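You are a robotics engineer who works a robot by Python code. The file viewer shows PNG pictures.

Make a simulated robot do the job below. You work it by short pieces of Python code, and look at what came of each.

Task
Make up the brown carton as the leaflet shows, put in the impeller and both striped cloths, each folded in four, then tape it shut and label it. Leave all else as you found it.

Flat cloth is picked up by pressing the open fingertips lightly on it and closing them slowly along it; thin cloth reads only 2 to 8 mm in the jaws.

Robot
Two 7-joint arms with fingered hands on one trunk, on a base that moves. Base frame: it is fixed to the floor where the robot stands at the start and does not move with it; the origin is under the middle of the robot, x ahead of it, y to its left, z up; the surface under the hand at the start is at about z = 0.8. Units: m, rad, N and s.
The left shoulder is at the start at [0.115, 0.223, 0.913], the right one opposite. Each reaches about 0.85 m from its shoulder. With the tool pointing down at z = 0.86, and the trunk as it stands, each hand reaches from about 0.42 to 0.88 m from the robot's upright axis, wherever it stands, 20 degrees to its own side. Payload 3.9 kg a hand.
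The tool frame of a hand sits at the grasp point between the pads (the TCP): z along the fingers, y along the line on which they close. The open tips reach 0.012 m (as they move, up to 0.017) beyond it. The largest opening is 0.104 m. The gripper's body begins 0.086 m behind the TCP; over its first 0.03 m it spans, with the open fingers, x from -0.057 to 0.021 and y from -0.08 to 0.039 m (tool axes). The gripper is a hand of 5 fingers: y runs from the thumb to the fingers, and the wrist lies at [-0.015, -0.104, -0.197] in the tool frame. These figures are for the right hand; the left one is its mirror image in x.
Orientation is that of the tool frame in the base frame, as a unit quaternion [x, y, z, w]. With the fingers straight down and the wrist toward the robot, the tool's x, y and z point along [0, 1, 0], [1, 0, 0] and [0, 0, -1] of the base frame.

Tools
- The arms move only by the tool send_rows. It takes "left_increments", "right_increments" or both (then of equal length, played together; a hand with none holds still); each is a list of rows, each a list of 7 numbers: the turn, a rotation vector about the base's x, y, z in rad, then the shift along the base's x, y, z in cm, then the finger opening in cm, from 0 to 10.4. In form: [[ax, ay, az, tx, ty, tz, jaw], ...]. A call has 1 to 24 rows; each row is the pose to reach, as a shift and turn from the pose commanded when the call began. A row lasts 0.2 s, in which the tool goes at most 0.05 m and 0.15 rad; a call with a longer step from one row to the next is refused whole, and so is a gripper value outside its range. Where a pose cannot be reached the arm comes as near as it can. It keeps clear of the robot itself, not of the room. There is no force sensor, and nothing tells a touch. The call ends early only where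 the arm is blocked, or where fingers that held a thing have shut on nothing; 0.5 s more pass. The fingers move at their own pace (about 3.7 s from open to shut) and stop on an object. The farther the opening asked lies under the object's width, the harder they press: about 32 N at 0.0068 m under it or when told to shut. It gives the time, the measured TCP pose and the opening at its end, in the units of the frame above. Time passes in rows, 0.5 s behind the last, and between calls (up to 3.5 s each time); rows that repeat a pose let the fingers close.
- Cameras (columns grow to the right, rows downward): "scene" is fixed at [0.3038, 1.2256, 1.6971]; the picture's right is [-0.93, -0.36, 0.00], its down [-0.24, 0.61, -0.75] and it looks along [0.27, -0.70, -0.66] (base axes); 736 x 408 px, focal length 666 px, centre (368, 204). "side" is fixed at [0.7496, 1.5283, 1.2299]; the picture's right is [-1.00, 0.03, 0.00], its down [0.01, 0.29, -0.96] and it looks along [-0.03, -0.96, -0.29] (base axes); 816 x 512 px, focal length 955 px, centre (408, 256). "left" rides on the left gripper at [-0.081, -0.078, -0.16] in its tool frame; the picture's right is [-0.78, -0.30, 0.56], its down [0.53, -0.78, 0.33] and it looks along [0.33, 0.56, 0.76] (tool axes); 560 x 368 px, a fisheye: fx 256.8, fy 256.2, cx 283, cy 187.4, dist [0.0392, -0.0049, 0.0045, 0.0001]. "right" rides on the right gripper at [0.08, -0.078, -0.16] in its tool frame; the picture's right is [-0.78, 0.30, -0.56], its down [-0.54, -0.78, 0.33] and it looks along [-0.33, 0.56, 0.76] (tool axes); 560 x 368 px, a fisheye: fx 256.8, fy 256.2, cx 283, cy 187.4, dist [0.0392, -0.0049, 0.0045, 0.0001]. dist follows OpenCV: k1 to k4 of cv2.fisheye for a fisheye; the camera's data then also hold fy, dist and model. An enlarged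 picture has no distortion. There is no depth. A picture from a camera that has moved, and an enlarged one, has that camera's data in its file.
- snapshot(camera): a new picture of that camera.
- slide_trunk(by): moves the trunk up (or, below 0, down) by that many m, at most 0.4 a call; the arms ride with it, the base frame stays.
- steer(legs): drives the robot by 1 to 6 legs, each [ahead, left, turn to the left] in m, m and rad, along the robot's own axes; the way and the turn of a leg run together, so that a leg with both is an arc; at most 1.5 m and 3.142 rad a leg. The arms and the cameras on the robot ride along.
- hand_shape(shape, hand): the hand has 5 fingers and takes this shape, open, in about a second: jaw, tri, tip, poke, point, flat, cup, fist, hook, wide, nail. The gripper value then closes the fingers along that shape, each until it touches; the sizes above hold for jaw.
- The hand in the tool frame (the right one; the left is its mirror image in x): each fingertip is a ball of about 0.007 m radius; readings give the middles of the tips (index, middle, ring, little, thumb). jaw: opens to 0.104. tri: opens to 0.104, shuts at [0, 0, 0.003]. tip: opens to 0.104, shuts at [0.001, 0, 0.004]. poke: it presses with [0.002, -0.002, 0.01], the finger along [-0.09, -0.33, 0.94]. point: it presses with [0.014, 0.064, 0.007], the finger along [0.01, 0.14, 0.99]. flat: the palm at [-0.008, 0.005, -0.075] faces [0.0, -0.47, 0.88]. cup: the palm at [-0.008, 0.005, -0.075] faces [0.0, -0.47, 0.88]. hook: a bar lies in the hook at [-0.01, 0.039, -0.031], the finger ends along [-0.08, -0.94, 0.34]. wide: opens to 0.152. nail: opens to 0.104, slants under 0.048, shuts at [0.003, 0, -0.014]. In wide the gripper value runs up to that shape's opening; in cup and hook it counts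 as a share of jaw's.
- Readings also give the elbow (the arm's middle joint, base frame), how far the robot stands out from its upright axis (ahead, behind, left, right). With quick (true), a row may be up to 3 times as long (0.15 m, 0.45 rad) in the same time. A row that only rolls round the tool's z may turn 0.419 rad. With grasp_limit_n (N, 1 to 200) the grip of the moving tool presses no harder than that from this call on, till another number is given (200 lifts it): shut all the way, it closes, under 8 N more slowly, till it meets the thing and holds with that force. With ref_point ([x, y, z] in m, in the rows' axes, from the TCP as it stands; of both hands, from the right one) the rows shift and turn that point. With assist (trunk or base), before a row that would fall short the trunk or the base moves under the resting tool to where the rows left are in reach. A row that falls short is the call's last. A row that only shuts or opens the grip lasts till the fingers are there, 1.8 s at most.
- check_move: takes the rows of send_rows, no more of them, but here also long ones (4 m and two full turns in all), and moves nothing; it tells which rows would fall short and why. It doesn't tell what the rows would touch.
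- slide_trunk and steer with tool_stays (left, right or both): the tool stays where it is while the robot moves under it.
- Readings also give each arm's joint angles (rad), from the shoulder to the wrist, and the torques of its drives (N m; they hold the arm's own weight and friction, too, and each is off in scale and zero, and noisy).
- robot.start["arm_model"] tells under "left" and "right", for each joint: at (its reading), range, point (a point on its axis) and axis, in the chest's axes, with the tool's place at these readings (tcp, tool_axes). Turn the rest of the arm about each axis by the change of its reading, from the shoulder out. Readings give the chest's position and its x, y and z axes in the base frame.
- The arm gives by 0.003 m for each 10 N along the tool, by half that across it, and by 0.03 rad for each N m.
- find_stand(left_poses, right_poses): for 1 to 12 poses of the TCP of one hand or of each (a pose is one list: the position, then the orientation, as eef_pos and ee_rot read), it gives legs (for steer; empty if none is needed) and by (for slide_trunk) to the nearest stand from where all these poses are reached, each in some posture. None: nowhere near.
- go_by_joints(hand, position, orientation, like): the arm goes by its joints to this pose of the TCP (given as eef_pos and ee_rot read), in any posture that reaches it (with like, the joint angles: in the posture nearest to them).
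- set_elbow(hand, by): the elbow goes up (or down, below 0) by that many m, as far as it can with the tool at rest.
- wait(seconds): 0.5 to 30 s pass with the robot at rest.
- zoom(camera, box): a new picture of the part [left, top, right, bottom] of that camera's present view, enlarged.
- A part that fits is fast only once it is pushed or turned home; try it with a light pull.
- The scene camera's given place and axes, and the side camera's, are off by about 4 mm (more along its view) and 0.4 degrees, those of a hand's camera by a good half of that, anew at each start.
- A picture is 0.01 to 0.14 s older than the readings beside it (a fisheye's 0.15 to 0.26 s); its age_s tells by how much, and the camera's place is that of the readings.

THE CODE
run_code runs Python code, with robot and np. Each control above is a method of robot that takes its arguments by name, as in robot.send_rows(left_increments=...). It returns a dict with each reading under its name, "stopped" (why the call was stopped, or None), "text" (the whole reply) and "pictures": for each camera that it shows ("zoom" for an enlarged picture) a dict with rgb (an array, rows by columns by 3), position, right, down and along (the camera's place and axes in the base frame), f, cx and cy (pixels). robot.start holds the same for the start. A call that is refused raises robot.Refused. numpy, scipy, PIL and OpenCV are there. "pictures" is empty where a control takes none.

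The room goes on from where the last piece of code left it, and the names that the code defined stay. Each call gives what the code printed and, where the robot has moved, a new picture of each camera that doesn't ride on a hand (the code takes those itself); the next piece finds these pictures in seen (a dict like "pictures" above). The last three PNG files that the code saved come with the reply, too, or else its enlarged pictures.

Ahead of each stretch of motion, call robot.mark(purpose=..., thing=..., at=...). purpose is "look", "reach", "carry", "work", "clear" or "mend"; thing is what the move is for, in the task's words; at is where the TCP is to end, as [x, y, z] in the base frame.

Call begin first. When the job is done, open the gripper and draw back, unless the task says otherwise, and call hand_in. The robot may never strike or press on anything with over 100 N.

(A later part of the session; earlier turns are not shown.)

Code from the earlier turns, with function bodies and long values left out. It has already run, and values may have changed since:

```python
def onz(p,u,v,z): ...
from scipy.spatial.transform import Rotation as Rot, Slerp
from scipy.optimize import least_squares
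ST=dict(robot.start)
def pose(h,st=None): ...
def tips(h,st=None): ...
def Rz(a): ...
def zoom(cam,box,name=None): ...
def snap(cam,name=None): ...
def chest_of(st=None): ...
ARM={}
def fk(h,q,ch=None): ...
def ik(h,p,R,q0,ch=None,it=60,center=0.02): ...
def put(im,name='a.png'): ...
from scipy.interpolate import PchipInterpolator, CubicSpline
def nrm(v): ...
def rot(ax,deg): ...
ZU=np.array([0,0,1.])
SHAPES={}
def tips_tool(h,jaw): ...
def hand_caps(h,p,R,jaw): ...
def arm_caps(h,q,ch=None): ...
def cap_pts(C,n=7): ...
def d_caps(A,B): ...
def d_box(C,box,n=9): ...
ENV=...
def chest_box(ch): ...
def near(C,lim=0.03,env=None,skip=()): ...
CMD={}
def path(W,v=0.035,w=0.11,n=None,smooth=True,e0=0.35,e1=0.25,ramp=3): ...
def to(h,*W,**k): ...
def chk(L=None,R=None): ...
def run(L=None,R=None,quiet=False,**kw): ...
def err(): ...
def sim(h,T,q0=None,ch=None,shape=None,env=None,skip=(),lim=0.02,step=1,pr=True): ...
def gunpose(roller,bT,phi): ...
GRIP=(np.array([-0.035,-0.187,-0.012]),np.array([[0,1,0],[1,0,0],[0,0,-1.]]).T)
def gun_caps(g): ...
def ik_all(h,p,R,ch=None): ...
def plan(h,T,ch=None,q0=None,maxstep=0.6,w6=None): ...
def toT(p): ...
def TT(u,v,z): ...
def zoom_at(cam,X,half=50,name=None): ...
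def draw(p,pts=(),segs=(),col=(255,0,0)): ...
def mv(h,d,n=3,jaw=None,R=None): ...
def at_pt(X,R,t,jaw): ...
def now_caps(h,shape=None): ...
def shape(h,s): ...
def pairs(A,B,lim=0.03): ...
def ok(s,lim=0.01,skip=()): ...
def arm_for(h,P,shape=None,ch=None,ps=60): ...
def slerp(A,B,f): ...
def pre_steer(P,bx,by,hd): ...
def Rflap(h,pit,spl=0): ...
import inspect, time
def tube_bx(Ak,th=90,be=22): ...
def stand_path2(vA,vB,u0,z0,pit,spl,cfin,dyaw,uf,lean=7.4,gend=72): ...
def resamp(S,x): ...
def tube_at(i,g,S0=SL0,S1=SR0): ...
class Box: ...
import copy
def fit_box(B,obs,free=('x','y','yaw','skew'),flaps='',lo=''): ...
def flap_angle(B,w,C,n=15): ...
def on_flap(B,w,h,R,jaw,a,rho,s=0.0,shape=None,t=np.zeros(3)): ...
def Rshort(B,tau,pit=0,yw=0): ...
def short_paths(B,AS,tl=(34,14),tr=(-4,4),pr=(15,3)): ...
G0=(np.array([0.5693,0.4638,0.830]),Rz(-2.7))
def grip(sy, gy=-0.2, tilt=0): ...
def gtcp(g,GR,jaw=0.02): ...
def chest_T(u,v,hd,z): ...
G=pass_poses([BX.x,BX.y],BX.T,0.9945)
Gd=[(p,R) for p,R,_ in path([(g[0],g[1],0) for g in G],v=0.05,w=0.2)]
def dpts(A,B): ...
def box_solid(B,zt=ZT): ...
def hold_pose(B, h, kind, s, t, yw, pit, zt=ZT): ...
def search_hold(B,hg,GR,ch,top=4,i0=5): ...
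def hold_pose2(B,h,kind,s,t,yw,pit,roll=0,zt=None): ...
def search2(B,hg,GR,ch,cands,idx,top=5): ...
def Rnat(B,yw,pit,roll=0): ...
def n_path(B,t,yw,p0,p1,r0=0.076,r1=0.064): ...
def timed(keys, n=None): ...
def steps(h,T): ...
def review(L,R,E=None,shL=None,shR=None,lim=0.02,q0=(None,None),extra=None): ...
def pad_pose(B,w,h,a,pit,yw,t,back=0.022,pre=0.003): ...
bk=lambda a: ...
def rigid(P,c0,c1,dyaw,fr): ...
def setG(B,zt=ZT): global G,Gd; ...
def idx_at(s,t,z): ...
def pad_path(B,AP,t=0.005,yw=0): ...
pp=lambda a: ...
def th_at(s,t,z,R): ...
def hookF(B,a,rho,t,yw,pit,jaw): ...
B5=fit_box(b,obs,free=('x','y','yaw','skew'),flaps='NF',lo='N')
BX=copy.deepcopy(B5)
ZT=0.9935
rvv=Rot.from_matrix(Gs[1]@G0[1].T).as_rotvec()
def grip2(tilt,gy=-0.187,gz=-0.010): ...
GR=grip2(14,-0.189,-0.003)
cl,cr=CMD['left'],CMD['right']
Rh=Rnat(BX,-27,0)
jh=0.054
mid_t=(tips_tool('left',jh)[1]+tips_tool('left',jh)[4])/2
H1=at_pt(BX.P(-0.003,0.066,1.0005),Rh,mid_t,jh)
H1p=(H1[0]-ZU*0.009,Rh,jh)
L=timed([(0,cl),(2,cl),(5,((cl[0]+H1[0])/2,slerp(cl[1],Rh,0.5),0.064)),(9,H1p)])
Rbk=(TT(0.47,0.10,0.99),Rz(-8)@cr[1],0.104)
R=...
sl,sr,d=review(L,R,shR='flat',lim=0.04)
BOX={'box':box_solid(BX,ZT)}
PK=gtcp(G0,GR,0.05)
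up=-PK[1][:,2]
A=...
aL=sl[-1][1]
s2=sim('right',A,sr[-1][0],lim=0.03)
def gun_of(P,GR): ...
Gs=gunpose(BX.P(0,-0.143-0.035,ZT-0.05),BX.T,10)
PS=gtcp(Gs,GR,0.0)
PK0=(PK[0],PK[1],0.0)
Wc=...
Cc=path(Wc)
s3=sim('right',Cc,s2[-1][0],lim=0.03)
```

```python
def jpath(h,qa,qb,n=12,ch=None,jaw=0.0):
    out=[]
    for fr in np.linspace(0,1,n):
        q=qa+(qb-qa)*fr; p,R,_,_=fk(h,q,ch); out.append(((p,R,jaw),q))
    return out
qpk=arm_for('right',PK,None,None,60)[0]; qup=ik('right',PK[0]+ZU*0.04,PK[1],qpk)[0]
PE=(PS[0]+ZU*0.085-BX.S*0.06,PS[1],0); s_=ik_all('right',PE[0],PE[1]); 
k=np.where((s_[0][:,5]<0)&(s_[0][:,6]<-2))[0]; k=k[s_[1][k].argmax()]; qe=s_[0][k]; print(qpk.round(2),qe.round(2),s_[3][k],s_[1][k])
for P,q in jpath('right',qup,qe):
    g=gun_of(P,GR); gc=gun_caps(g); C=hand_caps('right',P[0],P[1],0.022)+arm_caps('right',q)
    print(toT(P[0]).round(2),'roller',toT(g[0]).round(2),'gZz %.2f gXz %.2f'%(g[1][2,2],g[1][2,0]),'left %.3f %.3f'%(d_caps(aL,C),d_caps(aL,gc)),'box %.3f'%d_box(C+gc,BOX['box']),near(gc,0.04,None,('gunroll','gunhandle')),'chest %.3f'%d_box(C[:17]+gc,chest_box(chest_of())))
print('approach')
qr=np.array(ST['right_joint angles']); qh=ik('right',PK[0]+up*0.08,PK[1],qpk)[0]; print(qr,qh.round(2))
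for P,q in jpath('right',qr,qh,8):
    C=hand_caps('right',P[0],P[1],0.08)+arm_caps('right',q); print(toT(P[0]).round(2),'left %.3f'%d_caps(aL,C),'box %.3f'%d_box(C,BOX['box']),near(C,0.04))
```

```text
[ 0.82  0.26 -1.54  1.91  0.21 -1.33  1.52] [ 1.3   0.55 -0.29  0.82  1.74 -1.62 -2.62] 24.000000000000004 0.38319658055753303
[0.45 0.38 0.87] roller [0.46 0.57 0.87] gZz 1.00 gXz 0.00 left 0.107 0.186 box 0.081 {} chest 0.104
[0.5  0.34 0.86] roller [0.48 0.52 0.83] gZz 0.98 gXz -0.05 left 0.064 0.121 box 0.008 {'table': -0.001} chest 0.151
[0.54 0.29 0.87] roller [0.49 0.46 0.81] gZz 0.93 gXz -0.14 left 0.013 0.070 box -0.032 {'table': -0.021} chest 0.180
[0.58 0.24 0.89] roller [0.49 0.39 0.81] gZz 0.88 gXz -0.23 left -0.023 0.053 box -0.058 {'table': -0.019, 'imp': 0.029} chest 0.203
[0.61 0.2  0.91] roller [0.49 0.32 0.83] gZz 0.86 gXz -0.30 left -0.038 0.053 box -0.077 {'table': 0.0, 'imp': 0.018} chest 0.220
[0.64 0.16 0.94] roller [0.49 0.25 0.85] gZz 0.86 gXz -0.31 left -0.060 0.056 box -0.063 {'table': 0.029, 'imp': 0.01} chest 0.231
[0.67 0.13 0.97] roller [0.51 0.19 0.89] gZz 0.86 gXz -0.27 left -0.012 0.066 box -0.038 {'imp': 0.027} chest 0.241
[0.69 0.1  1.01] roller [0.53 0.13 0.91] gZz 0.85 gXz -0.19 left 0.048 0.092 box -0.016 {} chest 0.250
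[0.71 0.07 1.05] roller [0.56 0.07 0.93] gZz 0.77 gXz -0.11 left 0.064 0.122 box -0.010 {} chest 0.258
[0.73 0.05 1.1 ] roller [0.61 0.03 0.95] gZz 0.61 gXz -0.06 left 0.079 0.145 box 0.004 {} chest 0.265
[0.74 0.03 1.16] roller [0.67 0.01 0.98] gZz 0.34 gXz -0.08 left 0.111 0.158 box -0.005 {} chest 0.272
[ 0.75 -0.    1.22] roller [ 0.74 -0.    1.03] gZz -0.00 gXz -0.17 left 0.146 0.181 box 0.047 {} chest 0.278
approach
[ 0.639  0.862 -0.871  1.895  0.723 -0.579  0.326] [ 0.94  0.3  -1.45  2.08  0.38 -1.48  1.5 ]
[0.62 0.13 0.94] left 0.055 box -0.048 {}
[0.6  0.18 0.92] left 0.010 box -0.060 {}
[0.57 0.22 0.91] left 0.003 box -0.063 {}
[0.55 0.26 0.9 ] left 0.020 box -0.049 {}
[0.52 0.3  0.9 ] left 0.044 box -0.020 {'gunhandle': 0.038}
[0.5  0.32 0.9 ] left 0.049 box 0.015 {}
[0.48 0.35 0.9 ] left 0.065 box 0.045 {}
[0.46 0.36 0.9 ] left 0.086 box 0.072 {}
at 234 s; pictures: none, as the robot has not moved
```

```python
def sd_pts(P,box):
    c,R,hs=box; q=np.abs((P[:,:3]-c)@R)-hs
    return np.linalg.norm(np.maximum(q,0),axis=1)+np.minimum(q.max(1),0)-P[:,3]
def jopt(h,qa,qb,boxes,other,jaw=0.02,load=None,ch=None,nk=4,ns=17,mg=0.04,init=None,j6=-0.6,mgs={},verbose=True,ramp=2.5):
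    ch=ch or chest_of(); rg=ARM[h]['rg']; tk=np.linspace(0,1,nk+2); ts=np.linspace(0,1,ns); OP=cap_pts(other,4) if other else None
    HC=hand_caps(h,np.zeros(3),np.eye(3),jaw)+(load or []); HP=cap_pts(HC,3); cb=chest_box(ch)
    def Qof(x,t=ts): return CubicSpline(tk,np.vstack([qa,x.reshape(nk,7),qb]),bc_type='natural')(t)
    def dist(q):
        p,R,pts,axs=fk(h,q,ch); A=cap_pts([(pts[3],pts[5],0.048),(pts[1]*0.4+pts[3]*0.6,pts[3],0.058)],5)
        P=np.vstack([np.c_[HP[:,:3]@R.T+p,HP[:,3]],A]); d=[sd_pts(P,b).min() for b in boxes.values()]+[sd_pts(P[:-5],cb).min()]
        d.append(dpts(P,OP) if OP is not None else 1); return np.array(d),p,R
    M=np.array([mgs.get(k,mg) for k in list(boxes)+['chest','other']]); da,db=dist(qa)[0],dist(qb)[0]
    def res(x):
        Q=Qof(x); r=[np.diff(Q,axis=0).ravel()*1.0,np.diff(Q,2,axis=0).ravel()*2]; PP_=[]
        for i,q in enumerate(Q):
            d,p,R=dist(q); PP_.append(p); need=np.minimum(M,np.minimum(da+0.03*i/ramp,db+0.03*(ns-1-i)/ramp))
            r+=[60*np.maximum(0,need-d),3*np.maximum(0,0.3-np.minimum(q-rg[:,0],rg[:,1]-q)),[2*max(0,q[5]-j6)]]
        r.append(np.diff(PP_,axis=0).ravel()*6); return np.concatenate(r)
    x0=(qa+(qb-qa)*tk[1:-1,None]) if init is None else np.array(init)
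    s=least_squares(res,x0.ravel(),diff_step=1e-4,max_nfev=40); Q=Qof(s.x,np.linspace(0,1,41)); D=np.array([dist(q)[0] for q in Q])
    if verbose: print('cost %.2f'%s.cost,{k:round(float(v),3) for k,v in zip(list(boxes)+['chest','other'],D[3:-3].min(0)) if v<0.07},'margin %.2f J6max %.2f'%(np.minimum(Q-rg[:,0],rg[:,1]-Q).min(),Q[:,5].max()))
    return [fk(h,q,ch)[:2] for q in Q],Q
def gun_load(GR): return gun_caps((-GR[1].T@GR[0],GR[1].T))
t0=time.time()
EB={k:ENV[k] for k in('table','block','imp')}; EB.update(BOX)
init=[[0.8,0.5,-1.4,2.2,0.2,-1.5,0.9],[0.8,0.9,-1.2,2.2,0.5,-1.5,0.0],[0.9,1.0,-0.9,2.0,1.0,-1.5,-1.0],[1.0,0.8,-0.5,1.5,1.5,-1.5,-2.0]]
PC,QC=jopt('right',qup,qe,EB,aL,0.022,gun_load(GR),init=init,mgs=dict(table=0.03,imp=0.025,chest=0.05,other=0.05)); print(time.time()-t0)
for (p,Rm),q in list(zip(PC,QC))[::4]:
    g=gun_of((p,Rm),GR); print(toT(p).round(2),'roller',toT(g[0]).round(2),'gZz %.2f gXz %.2f'%(g[1][2,2],g[1][2,0]),q.round(1),'elbow',fk('right',q)[2][3].round(2))
```

```text
cost 1.43 {'table': 0.03, 'imp': 0.042, 'box': 0.037, 'other': 0.049} margin 0.28 J6max -1.44
4.696216106414795
[0.45 0.38 0.87] roller [0.46 0.57 0.87] gZz 1.00 gXz 0.00 [ 0.8  0.2 -1.4  2.   0.3 -1.4  1.4] elbow [ 0.33 -0.07  1.  ]
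[0.44 0.31 0.89] roller [0.42 0.5  0.86] gZz 0.99 gXz -0.11 [ 0.8  0.4 -1.3  2.1  0.5 -1.6  1.2] elbow [ 0.32 -0.11  1.01]
[0.44 0.24 0.91] roller [0.38 0.41 0.86] gZz 0.95 gXz -0.18 [ 0.8  0.5 -1.2  2.2  0.6 -1.6  0.9] elbow [ 0.3  -0.15  1.03]
[0.47 0.17 0.94] roller [0.38 0.32 0.86] gZz 0.89 gXz -0.22 [ 0.9  0.7 -1.   2.2  0.8 -1.7  0.5] elbow [ 0.28 -0.18  1.05]
[0.51 0.1  0.97] roller [0.4  0.21 0.86] gZz 0.79 gXz -0.29 [ 0.9  0.7 -0.9  2.2  0.8 -1.6  0.1] elbow [ 0.27 -0.2   1.08]
[0.55 0.05 1.  ] roller [0.42 0.1  0.87] gZz 0.69 gXz -0.39 [ 0.9  0.8 -0.8  2.   0.9 -1.6 -0.4] elbow [ 0.26 -0.22  1.09]
[0.6  0.01 1.03] roller [0.46 0.01 0.9 ] gZz 0.62 gXz -0.47 [ 1.   0.8 -0.8  1.9  1.  -1.6 -0.9] elbow [ 0.26 -0.22  1.11]
[ 0.64 -0.    1.08] roller [ 0.52 -0.05  0.93] gZz 0.57 gXz -0.48 [ 1.1  0.8 -0.7  1.7  1.2 -1.6 -1.4] elbow [ 0.28 -0.22  1.12]
[ 0.69 -0.    1.13] roller [ 0.6  -0.06  0.97] gZz 0.49 gXz -0.41 [ 1.2  0.7 -0.5  1.5  1.4 -1.6 -1.8] elbow [ 0.3  -0.21  1.14]
[ 0.72 -0.    1.17] roller [ 0.67 -0.05  0.99] gZz 0.32 gXz -0.30 [ 1.2  0.6 -0.4  1.2  1.5 -1.6 -2.2] elbow [ 0.33 -0.2   1.15]
[ 0.75 -0.    1.22] roller [ 0.74 -0.    1.03] gZz -0.00 gXz -0.17 [ 1.3  0.5 -0.3  0.8  1.7 -1.6 -2.6] elbow [ 0.35 -0.18  1.17]
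at 234 s; pictures: none, as the robot has not moved
```

```python
Rbk=(TT(0.475,0.14,0.945),Rnat(BX,-8,8),0.104)
R=timed([(0,cr),(2,(cr[0]+ZU*0.008,cr[1],0.104)),(4,(cr[0]+ZU*0.008-BX.S*0.014-BX.T*0.006,cr[1],0.104)),(8,(cr[0]+ZU*0.008-BX.S*0.016-BX.T*0.006,cr[1],0.104)),(11,(cr[0]+ZU*0.026-BX.S*0.05,cr[1],0.104)),(14,(TT(0.50,0.10,0.955),slerp(cr[1],Rbk[1],0.45),0.104)),(17,Rbk)])
sl,sr,d=review(L,R,shR='flat',lim=0.04); db=[round(float(d_box(a[1],BOX['box'])),3) for a in sr]; print(db)
print('jaw at Rbk',near(hand_caps('right',*Rbk),0.08,BOX),near(hand_caps('right',*Rbk),0.08),[round(float(a[0][3]),2) for a in sr])
assert d>0.02 and min(db[10:])>0.008
robot.mark(purpose='work',thing='carton long bottom flaps',at=[float(v) for v in H1p[0]])
run(L,R); print(BX.inv(tips('left')).round(4).tolist())
zd=zoom('side',[280,20,560,290]); put(draw(zd,segs=BX.segs()),'z2.png'); l=snap('left'); r=snap('right')
put(np.hstack([draw(l,segs=BX.segs((1,))),draw(r,segs=BX.segs())]),'a.png')
```

```text
left n 17 ikerr 0.0001 margin 0.47 q [ 1.53  0.11 -1.61  1.38  0.88 -1.45  1.5 ] {}
right n 17 ikerr 0.0001 margin 0.13 q [ 0.58  0.96 -0.87  2.39  0.58 -1.19  0.72] {}
 arms (0.034, 'idx2', 'idx2') row 1
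 chest 0.132 steps (np.float64(0.007), np.float64(0.04)) (np.float64(0.033), np.float64(0.07))
[-0.012, -0.008, -0.008, -0.008, -0.008, -0.008, -0.008, -0.008, -0.004, 0.004, 0.01, 0.01, 0.009, 0.017, 0.016, 0.012, 0.01]
jaw at Rbk {'box': 0.052} {} [1.88, 1.88, 1.89, 1.91, 1.91, 1.91, 1.91, 1.91, 1.94, 1.99, 2.04, 2.13, 2.24, 2.32, 2.35, 2.38, 2.39]
left p [0.6935 0.0809 1.0054] err mm [ 0.8 -0.9 10.7] deg [-0.3 -0.6 -0. ] w 0.056 q [1.421, 0.105, -1.431, 1.4, 0.744, -1.559, 1.41]
right p [0.4928 0.0341 0.9499] err mm [-1.1 -1.5  4.9] deg [ 0.1 -1.1 -0.9] w 0.0 q [0.539, 0.949, -0.82, 2.41, 0.557, -1.213, 0.721]
[[0.0246, 0.0376, 1.0006], [0.0319, 0.0532, 1.0019], [0.039, 0.0683, 1.0053], [0.0471, 0.0823, 1.0172], [-0.0347, 0.075, 1.0019]]
at 237 s; pictures: scene, side, z2.png, a.png
```

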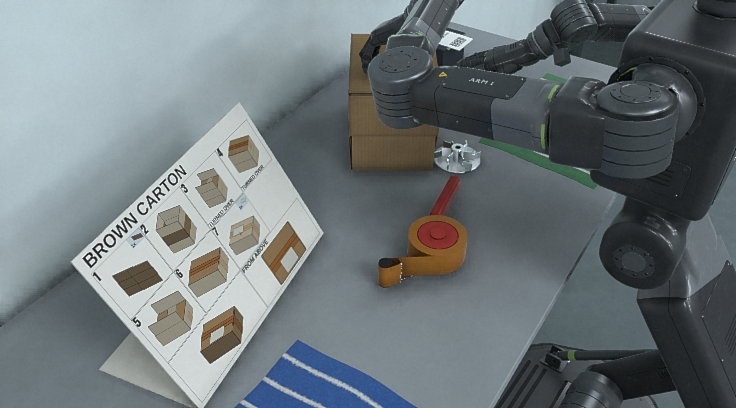

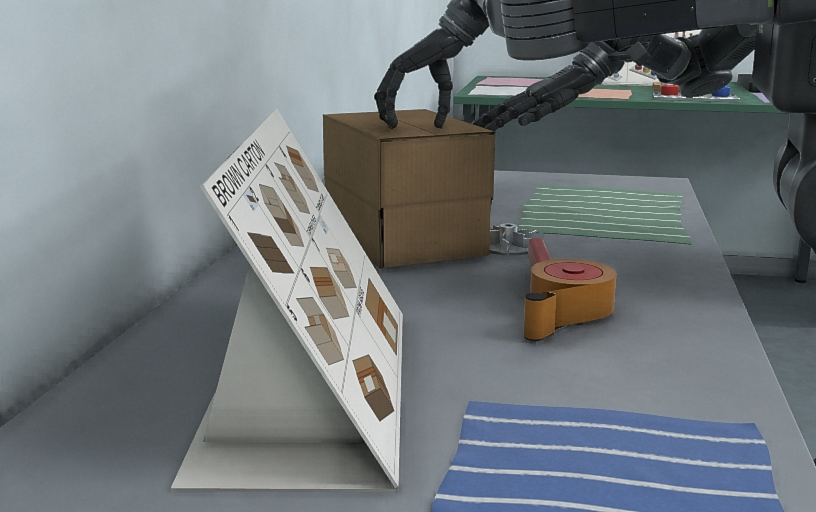

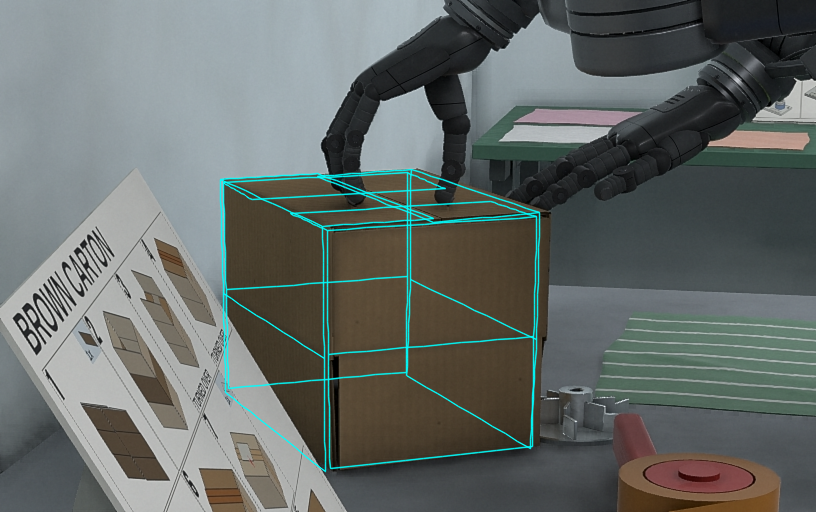

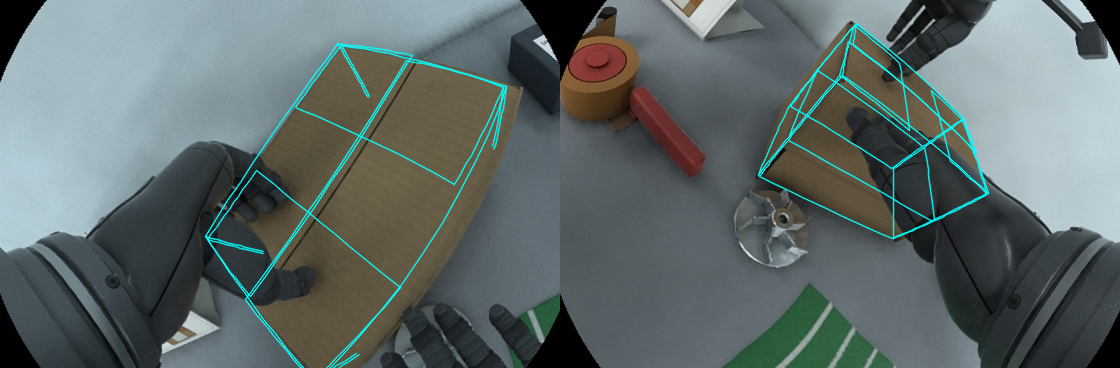

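```python
z1=zoom_at('right',BX.P(-0.09,0.05,0.88),75,'z1.png'); zs=zoom('scene',[310,20,500,190],'z2.png'); z3=zoom('side',[400,120,560,275],'z3.png')
print(BX.inv(tips('right')).round(3).tolist(), ST['left_joint torques'])
```

```text
[[-0.118, 0.084, 0.989], [-0.11, 0.053, 0.99], [-0.123, 0.04, 0.989], [-0.15, 0.022, 0.997], [-0.154, 0.119, 1.006]] [8.67, -4.22, 2.39, 0.78, 1.74, -0.13, -0.06]
at 237 s; pictures: z1.png, z2.png, z3.png
```

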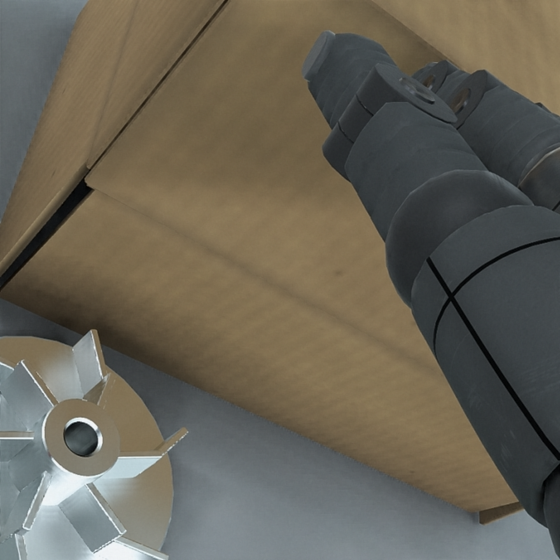

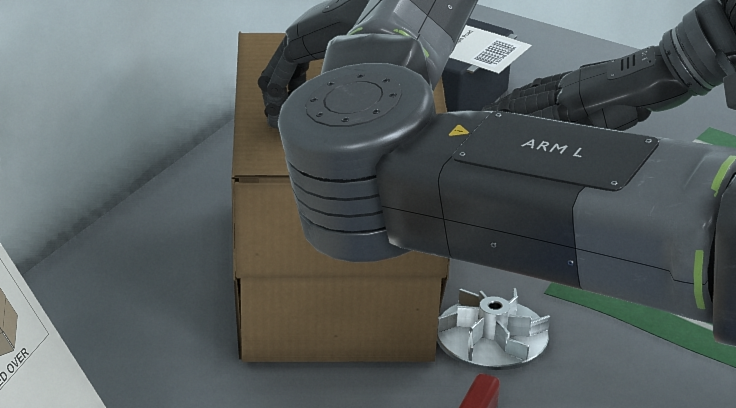

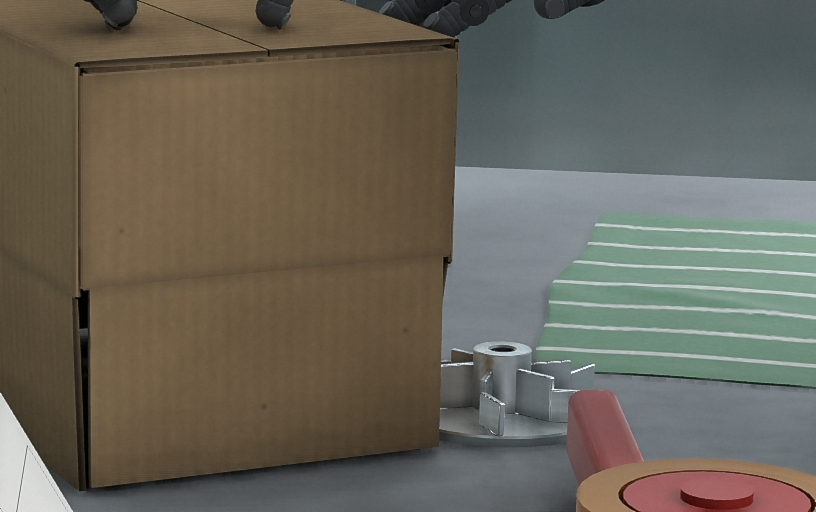

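```python
FTsave=SHAPES['flat'].copy(); shape('right','jaw'); err()
aL=now_caps('left'); qr=np.array(ST['right_joint angles'])
r=snap('right'); l=snap('left')
gs_=[(G0[0]+G0[1]@np.array(a),G0[0]+G0[1]@np.array(b_)) for a,b_ in(((-0.024,-0.166,0.015),(-0.024,-0.295,0.015)),((-0.046,-0.166,0.015),(-0.046,-0.295,0.015)),((-0.046,-0.295,0.015),(-0.024,-0.295,0.015)),((-0.046,-0.166,-0.015),(-0.046,-0.295,-0.015)),((0,0,-0.026),(0,0,0.026)))]
z1=zoom_at('right',G0[0]+G0[1]@np.array([-0.035,-0.17,0]),90); put(draw(z1,segs=gs_),'z1.png')
GR=grip2(14,-0.191,-0.003); PK=gtcp(G0,GR,0.05); up=-PK[1][:,2]
qpk=arm_for('right',PK,None,None,60)[0]; qh=ik('right',PK[0]+up*0.06,PK[1],qpk)[0]
BXs=copy.deepcopy(BX); e=BX.P(-0.005,0,0); BXs.x,BXs.y=e[:2]; BOX={'box':box_solid(BXs,ZT)}
EA={k:ENV[k] for k in('table','imp','gunroll','gunhandle')}; EA.update(BOX)
PA,QA=jopt('right',qr,qh,EA,aL,0.08,nk=2,ns=11,mg=0.03)
print([toT(p).round(2).tolist() for p,_ in PA[::8]])
```

```text
None [[0.0074, 0.0634, 0.0006], [-0.0149, 0.0987, -0.0138], [-0.0281, 0.0683, -0.0036], [-0.0457, 0.0594, -0.021], [0.0079, -0.0532, 0.0039]] 0.0976
left p [0.6904 0.0783 1.004 ] err mm [-2.3 -3.5  9.3] deg [-0.7 -0.8 -0.2] w 0.0412 q [1.415, 0.105, -1.433, 1.407, 0.738, -1.553, 1.419]
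right p [0.4961 0.0356 0.9589] err mm [ 2.2  0.  13.9] deg [ 0.3 -3.6 -0.3] w 0.0976 q [0.536, 0.955, -0.81, 2.423, 0.534, -1.185, 0.719]
cost 0.55 {'table': 0.063, 'imp': 0.03, 'gunroll': 0.058, 'gunhandle': 0.029, 'box': 0.028} margin 0.09 J6max -1.19
[[0.48, 0.14, 0.96], [0.46, 0.17, 0.9], [0.44, 0.21, 0.89], [0.43, 0.26, 0.89], [0.44, 0.31, 0.89], [0.46, 0.37, 0.89]]
at 241 s; pictures: scene, side, z1.png
```

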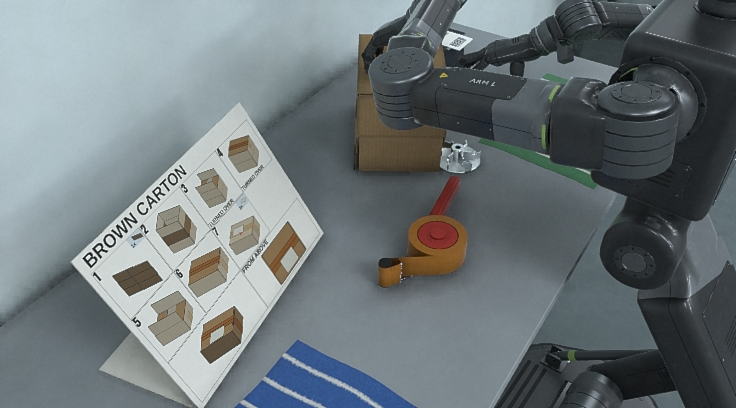

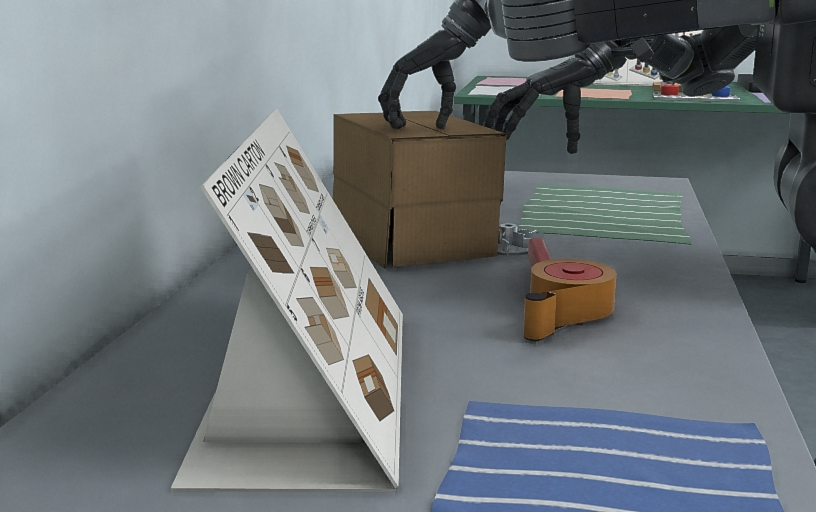

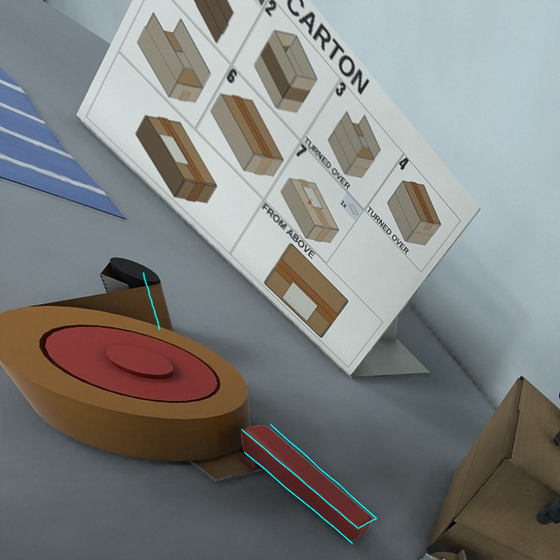

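```python
zd=zoom('side',[280,20,560,290],'z2.png'); zs=zoom('scene',[310,20,500,190],'z1.png'); z3=zoom_at('right',BX.P(-0.1,0.05,0.92),85,'z3.png')
print(BX.inv(tips('right')).round(3).tolist(),BX.inv(tips('left')).round(3).tolist(),ST['right_joint torques'],ST['left_joint torques'])
```

```text
[[-0.143, 0.086, 0.971], [-0.115, 0.059, 0.992], [-0.144, 0.05, 0.976], [-0.159, 0.035, 0.992], [-0.255, 0.102, 0.944]] [[0.015, 0.041, 1.0], [0.022, 0.056, 1.001], [0.035, 0.067, 1.004], [0.043, 0.081, 1.016], [-0.026, 0.066, 1.002]] [-0.95, 6.93, -2.11, 0.02, 2.57, -1.99, -0.03] [10.25, 0.19, 2.93, -0.29, 0.84, -1.04, -0.28]
at 245 s; pictures: z2.png, z1.png, z3.png
```

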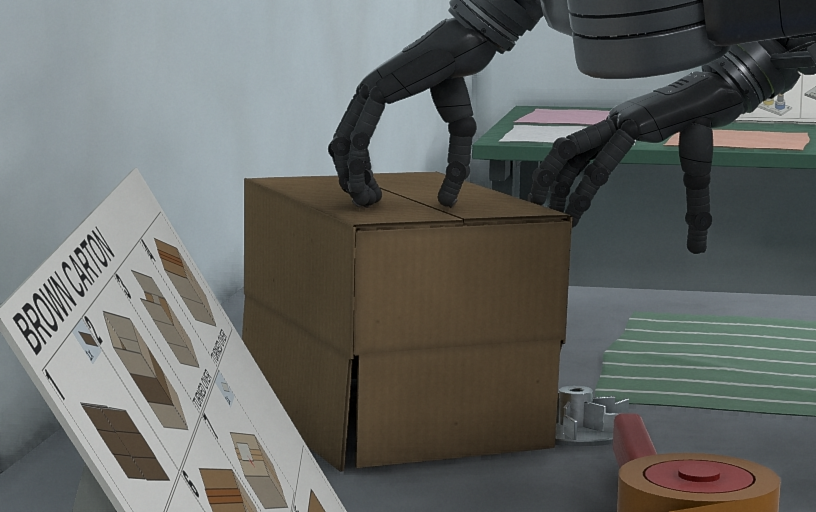

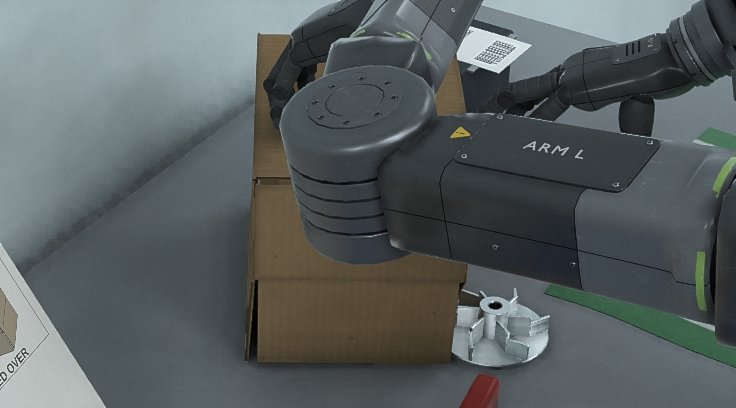

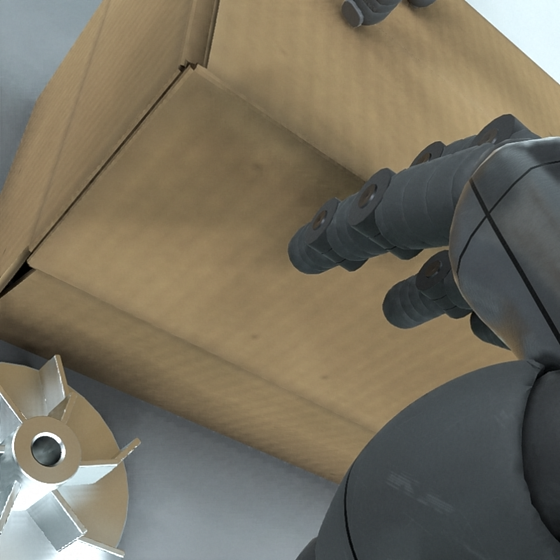

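```python
for u,v,z in((385,190,0.992),(463,220,0.992),(354,226,0.9945),(571,216,0.9945),(244,179,0.9945),(436,172,0.9945)): print(BX.inv(onz(zd,u,v,z)).round(4))
cr=CMD['right']
R=[(cr[0]+ZU*z+BX.S*s,cr[1],0.104) for z,s in((0.006,0.002),(0.016,0.009),(0.027,0.019),(0.038,0.029),(0.048,0.036),(0.058,0.038),(0.066,0.036))]
sl,sr,d=review(None,R); assert d>0.025
robot.mark(purpose='mend',thing='carton',at=[float(v) for v in R[-1][0]])
run(None,R); print(ST['right_fingertips'],BX.inv(tips('left')).round(3).tolist())
zd=zoom('side',[280,20,560,290],'z2.png'); l=snap('left'); r=snap('right')
put(np.hstack([draw(l,segs=BX.segs((1,))),draw(r,segs=BX.segs())]),'a.png')
```

```text
[-0.0245 -0.0283  0.992 ]
[-0.0231  0.1331  0.992 ]
[0.0694 0.1395 0.9945]
[-0.1016  0.1614  0.9945]
[ 0.0718 -0.1175  0.9945]
[-0.1004 -0.0927  0.9945]
right n 7 ikerr 0.0000 margin 0.13 q [ 1.04  0.92 -1.1   2.33  0.79 -1.26  0.84] {}
 arms (0.044, 'wrist', 'palm1') row 6
 chest 0.134 steps None (np.float64(0.015), np.float64(0.0))
left p [0.6926 0.0814 1.0041] err mm [-0.1 -0.4  9.4] deg [-0.4 -0.6 -0. ] w 0.0492 q [1.415, 0.105, -1.435, 1.405, 0.738, -1.559, 1.419]
right p [0.5269 0.0482 1.0118] err mm [-0.7 -0.1  0.8] deg [-0.2  0.1  0.1] w 0.096 q [0.785, 0.817, -0.801, 2.347, 0.75, -1.408, 0.684]
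[[0.0067, 0.0581, 0.0029], [-0.0108, 0.0595, 0.0034], [-0.0272, 0.0601, -0.0004], [-0.0424, 0.0571, -0.0192], [0.0006, -0.0596, 0.002]] [[0.019, 0.041, 1.0], [0.028, 0.055, 1.002], [0.038, 0.069, 1.004], [0.046, 0.083, 1.016], [-0.032, 0.076, 1.001]]
at 250 s; pictures: scene, side, z2.png, a.png
```

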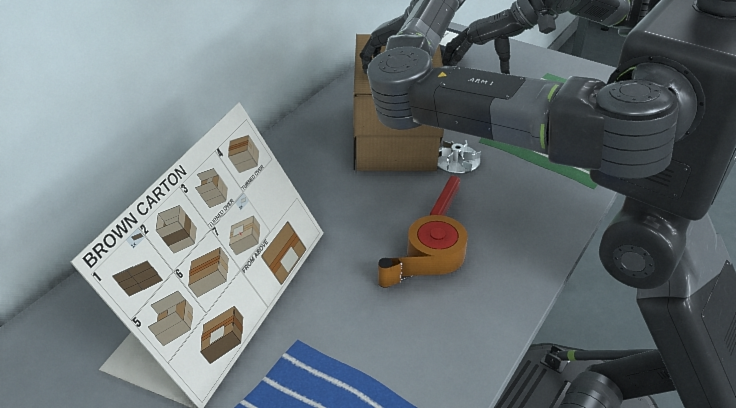

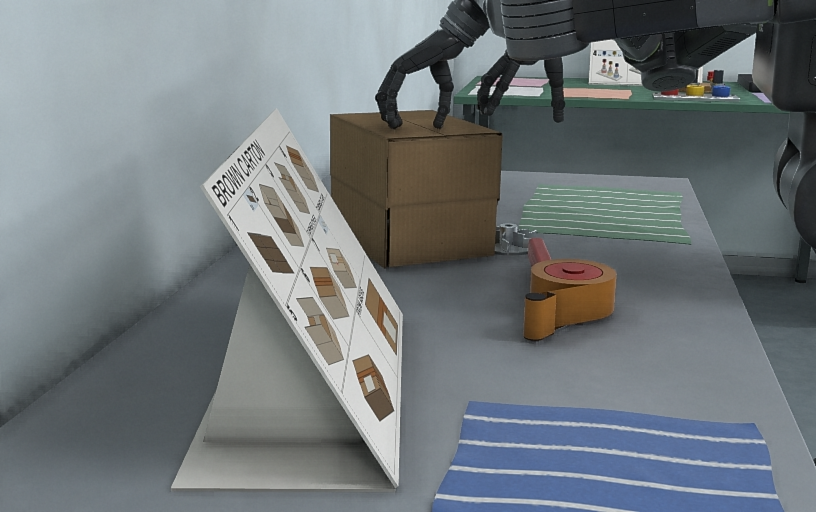

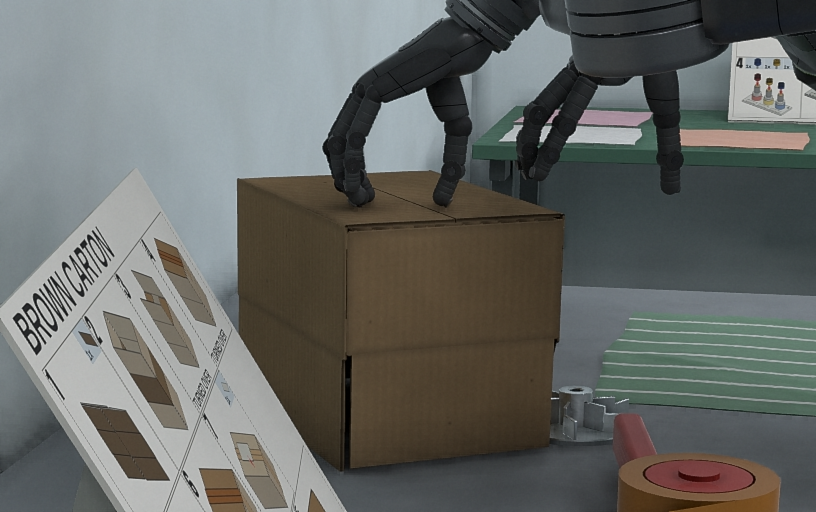

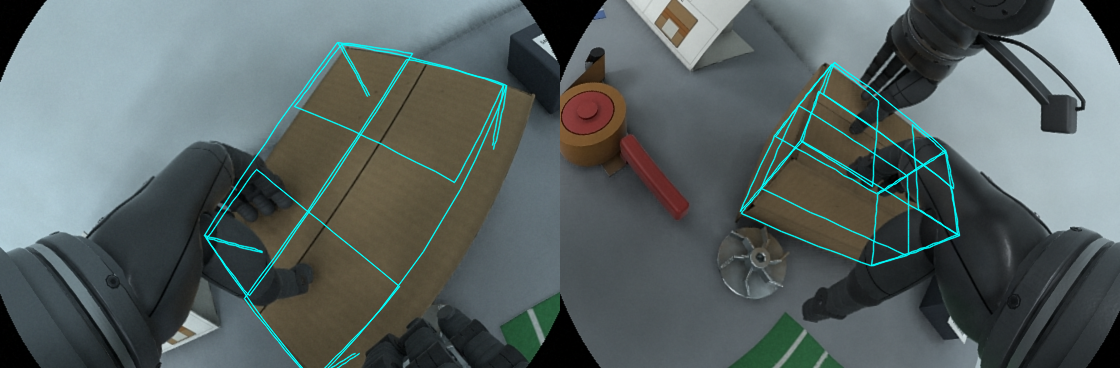

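```python
cl=CMD['left']; BXs=copy.deepcopy(BX); e=BX.P(-0.014,0,0); BXs.x,BXs.y=e[:2]; BOX={'box':box_solid(BXs,ZT)}
EA={k:ENV[k] for k in('table','imp','gunroll','gunhandle')}; EA.update(BOX)
aL=now_caps('left'); qr=np.array(ST['right_joint angles'])
qh=ik('right',PK[0]+up*0.055,PK[1],qpk)[0]
PA,QA=jopt('right',qr,qh,EA,aL,0.08,nk=3,ns=13,mg=0.035,mgs=dict(other=0.05))
W=[(p,Rm,np.interp(i,[0,40],[0.104,0.052])) for i,(p,Rm) in enumerate(PA)][4::4]; W[-1]=(PK[0]+up*0.055,PK[1],0.052)
R=to('right',*W,v=0.03,w=0.1)
L=timed([(0,cl),(3,cl),(10,(cl[0]+BX.S*0.016+ZU*0.002,cl[1],cl[2]))],len(R))
sl,sr,d=review(L,R,BOX,lim=0.035); print([toT(p[0]).round(2).tolist() for p in R[::3]])
assert d>0.035 and min(d_box(a[1],BOX['box']) for a in sr)>0.01; ok(sr,0.015)
t=chk(L,R); assert 'every row' in t
robot.mark(purpose='reach',thing='tape gun',at=[float(v) for v in PK[0]])
run(L,R)
z1=zoom_at('right',G0[0]+G0[1]@np.array([-0.035,-0.2,0]),100); put(draw(z1,segs=gs_),'z1.png')
zd=zoom('side',[280,20,560,290]); put(draw(zd,segs=BX.segs()),'z2.png')
```

```text
cost 0.50 {'gunroll': 0.062, 'gunhandle': 0.036, 'box': 0.031, 'other': 0.049} margin 0.17 J6max -1.41
left n 17 ikerr 0.0001 margin 0.51 q [ 1.51  0.12 -1.59  1.35  0.87 -1.43  1.45] {}
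right n 17 ikerr 0.0001 margin 0.18 q [ 0.93  0.3  -1.51  2.03  0.33 -1.42  1.53] {'gunhandle': (0.026, 16)}
 arms (0.043, 'wrist', 'palm1') row 0
 chest 0.108 steps (np.float64(0.003), np.float64(0.0)) (np.float64(0.03), np.float64(0.099))
  left {'box': (-0.01, 0)}
  right {'box': (0.014, 1)}
[[0.5, 0.16, 1.01], [0.48, 0.16, 1.0], [0.44, 0.17, 0.99], [0.41, 0.24, 0.97], [0.43, 0.31, 0.92], [0.46, 0.36, 0.88]]
check 17 rows: every row is in reach
left fingertips at the last pose, as now bent (base frame): [[0.736, 0.078, 0.993], [0.741, 0.095, 0.994], [0.745, 0.11, 0.997], [0.748, 0.126, 1.009], [0.677, 0.092, 0.996]]
right fingertips at the last pose, as now bent (base frame): [[0.583, 0.265, 0.88], [0.583, 0.248, 0.875], [0.583, 0.232, 0.875], [0.579, 0.212, 0.889], [0.465, 0.264, 0.88]]
left p [0.706  0.0866 1.0046] err mm [-1.6 -0.8  7.9] deg [-0.4 -0.2 -0.2] w 0.0488 q [1.417, 0.117, -1.424, 1.374, 0.749, -1.531, 1.377]
right p [0.5245 0.2613 0.8816] err mm [-0.2 -0.1  1.2] deg [-0.   0.2  0. ] w 0.0508 q [0.724, 0.267, -1.309, 2.046, 0.244, -1.491, 1.325]
at 256 s; pictures: scene, side, z1.png, z2.png
```

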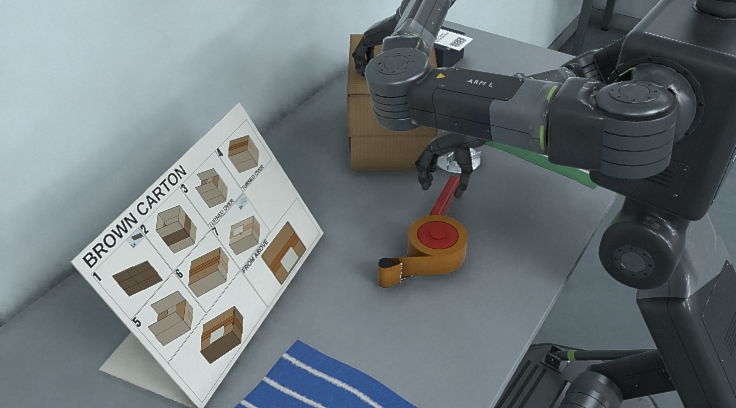

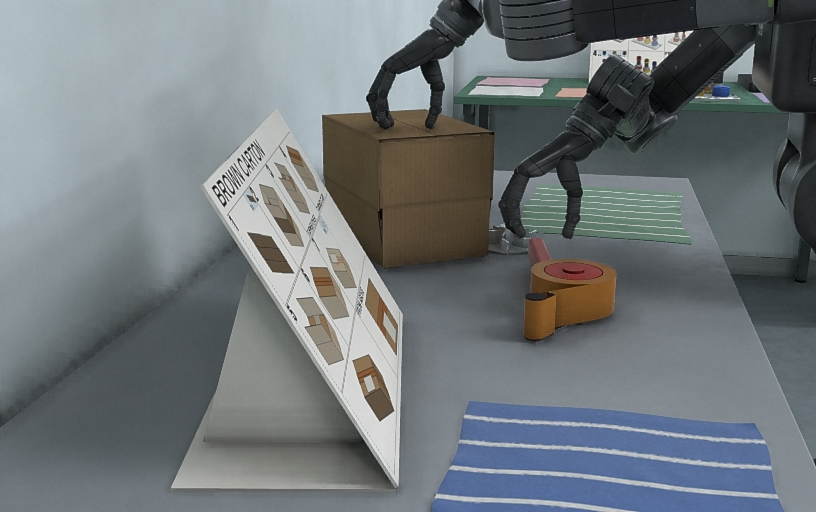

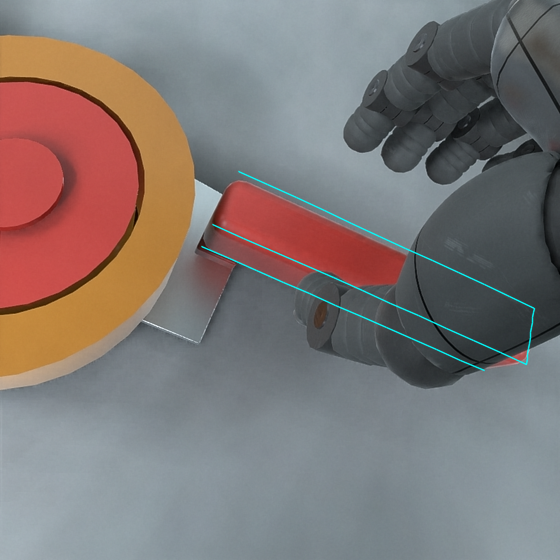

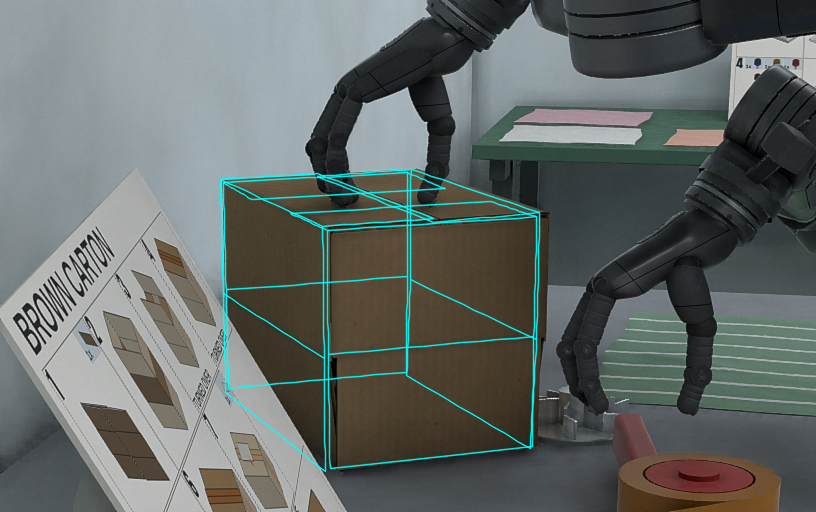

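```python
GR=grip2(14,-0.189,0.002); PK=gtcp(G0,GR,0.04)
R=to('right',PK,n=5); sl,sr,d=review(None,R)
run(None,R+[(PK[0],PK[1],0.0)]); print(ST['right_fingertips'])
assert 0.015<ST['right_width']<0.028
robot.mark(purpose='carry',thing='tape gun',at=[float(v) for v in PS[0]])
run(None,mv('right',ZU*0.03,4)); print(ST['right_fingertips'])
def gun_segs(g):
    o,Rg=g; S=[]; a=np.linspace(0,2*np.pi,17)
    for c,rr,zs_ in(((0,0),0.0127,(-0.027,0.027)),((-0.0604,-0.1048),0.054,(-0.0245,0.0245))):
        for z in zs_:
            p=np.c_[c[0]+rr*np.cos(a),c[1]+rr*np.sin(a),np.full(17,z)]; S+=list(zip(p[:-1],p[1:]))
    for x in(-0.024,-0.046):
        for z in(-0.015,0.015): S.append(((x,-0.166,z),(x,-0.295,z)))
    S.append(((-0.0256,-0.011,-0.025),(-0.0256,-0.011,0.025)))
    return [(o+Rg@np.array(p),o+Rg@np.array(q)) for p,q in S]
g=gun_of(pose('right'),GR); zd=zoom('side',[470,170,670,350]); put(draw(zd,segs=gun_segs(g)),'z2.png'); r=snap('right'); put(draw(r,segs=gun_segs(g)),'a.png')
```

```text
right n 5 ikerr 0.0000 margin 0.49 q [ 0.62  0.23 -1.33  1.92  0.13 -1.37  1.3 ] {'gunhandle': (0.003, 4), 'gunroll': (0.015, 4), 'table': (0.018, 4)}
 arms (0.107, 'fore', 'wrist') row 0
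 chest 0.105 steps None (np.float64(0.016), np.float64(0.0))
left p [0.706  0.0866 1.0047] err mm [-1.6 -0.8  8. ] deg [-0.4 -0.2 -0.2] w 0.0488 q [1.417, 0.117, -1.424, 1.374, 0.749, -1.531, 1.377]
right p [0.5246 0.2767 0.8326] err mm [-0.8  0.   0.6] deg [0.1 0.1 0.1] w 0.0116 q [0.665, 0.243, -1.375, 1.925, 0.15, -1.372, 1.351]
[[0.0046, 0.0125, 0.0038], [-0.0119, 0.0122, 0.0033], [-0.0275, 0.0112, -0.0003], [-0.0414, 0.0107, -0.0133], [0.0027, -0.018, 0.0033]]
Traceback (most recent call last):
  File "code150", line 4, in <module>
    assert 0.015<ST['right_width']<0.028
           ^^^^^^^^^^^^^^^^^^^^^^^^^^^^^
AssertionError
at 259 s; pictures: scene, side
```

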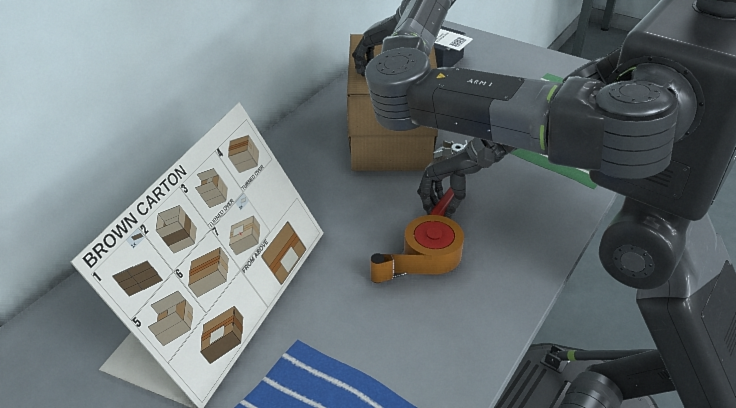

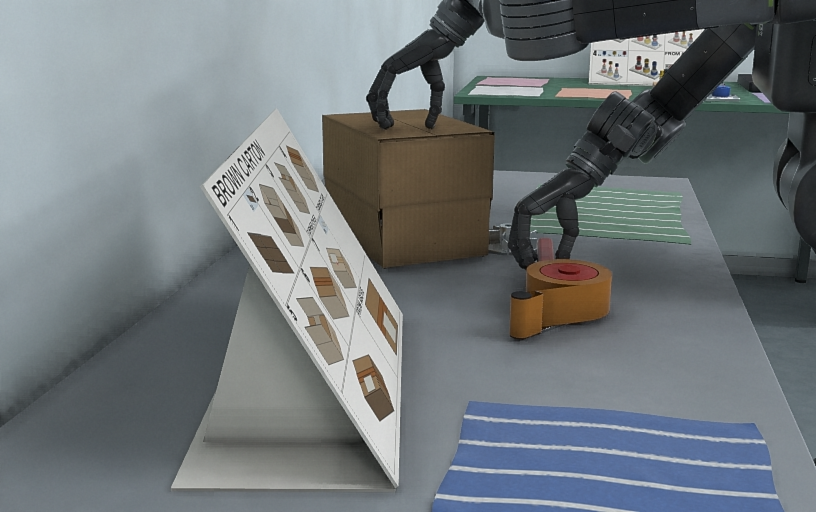

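```python
def gun_segs(g):
    o,Rg=g; S=[]; a=np.linspace(0,2*np.pi,17)
    for c,rr,zs_ in(((0,0),0.0127,(-0.027,0.027)),((-0.0604,-0.1048),0.054,(-0.0245,0.0245))):
        for z in zs_:
            p=np.c_[c[0]+rr*np.cos(a),c[1]+rr*np.sin(a),np.full(17,z)]; S+=list(zip(p[:-1],p[1:]))
    for x in(-0.024,-0.046):
        for z in(-0.015,0.015): S.append(((x,-0.166,z),(x,-0.295,z)))
    S.append(((-0.0256,-0.011,-0.025),(-0.0256,-0.011,0.025)))
    return [(o+Rg@np.array(p),o+Rg@np.array(q)) for p,q in S]
zd=zoom('side',[490,215,630,345],'z2.png'); z1=zoom_at('right',pose('right')[0]+[0,0.02,0],70,'z1.png'); zs=zoom('scene',[360,160,500,300],'z3.png')
```

```text
at 259 s; pictures: z2.png, z1.png, z3.png
```

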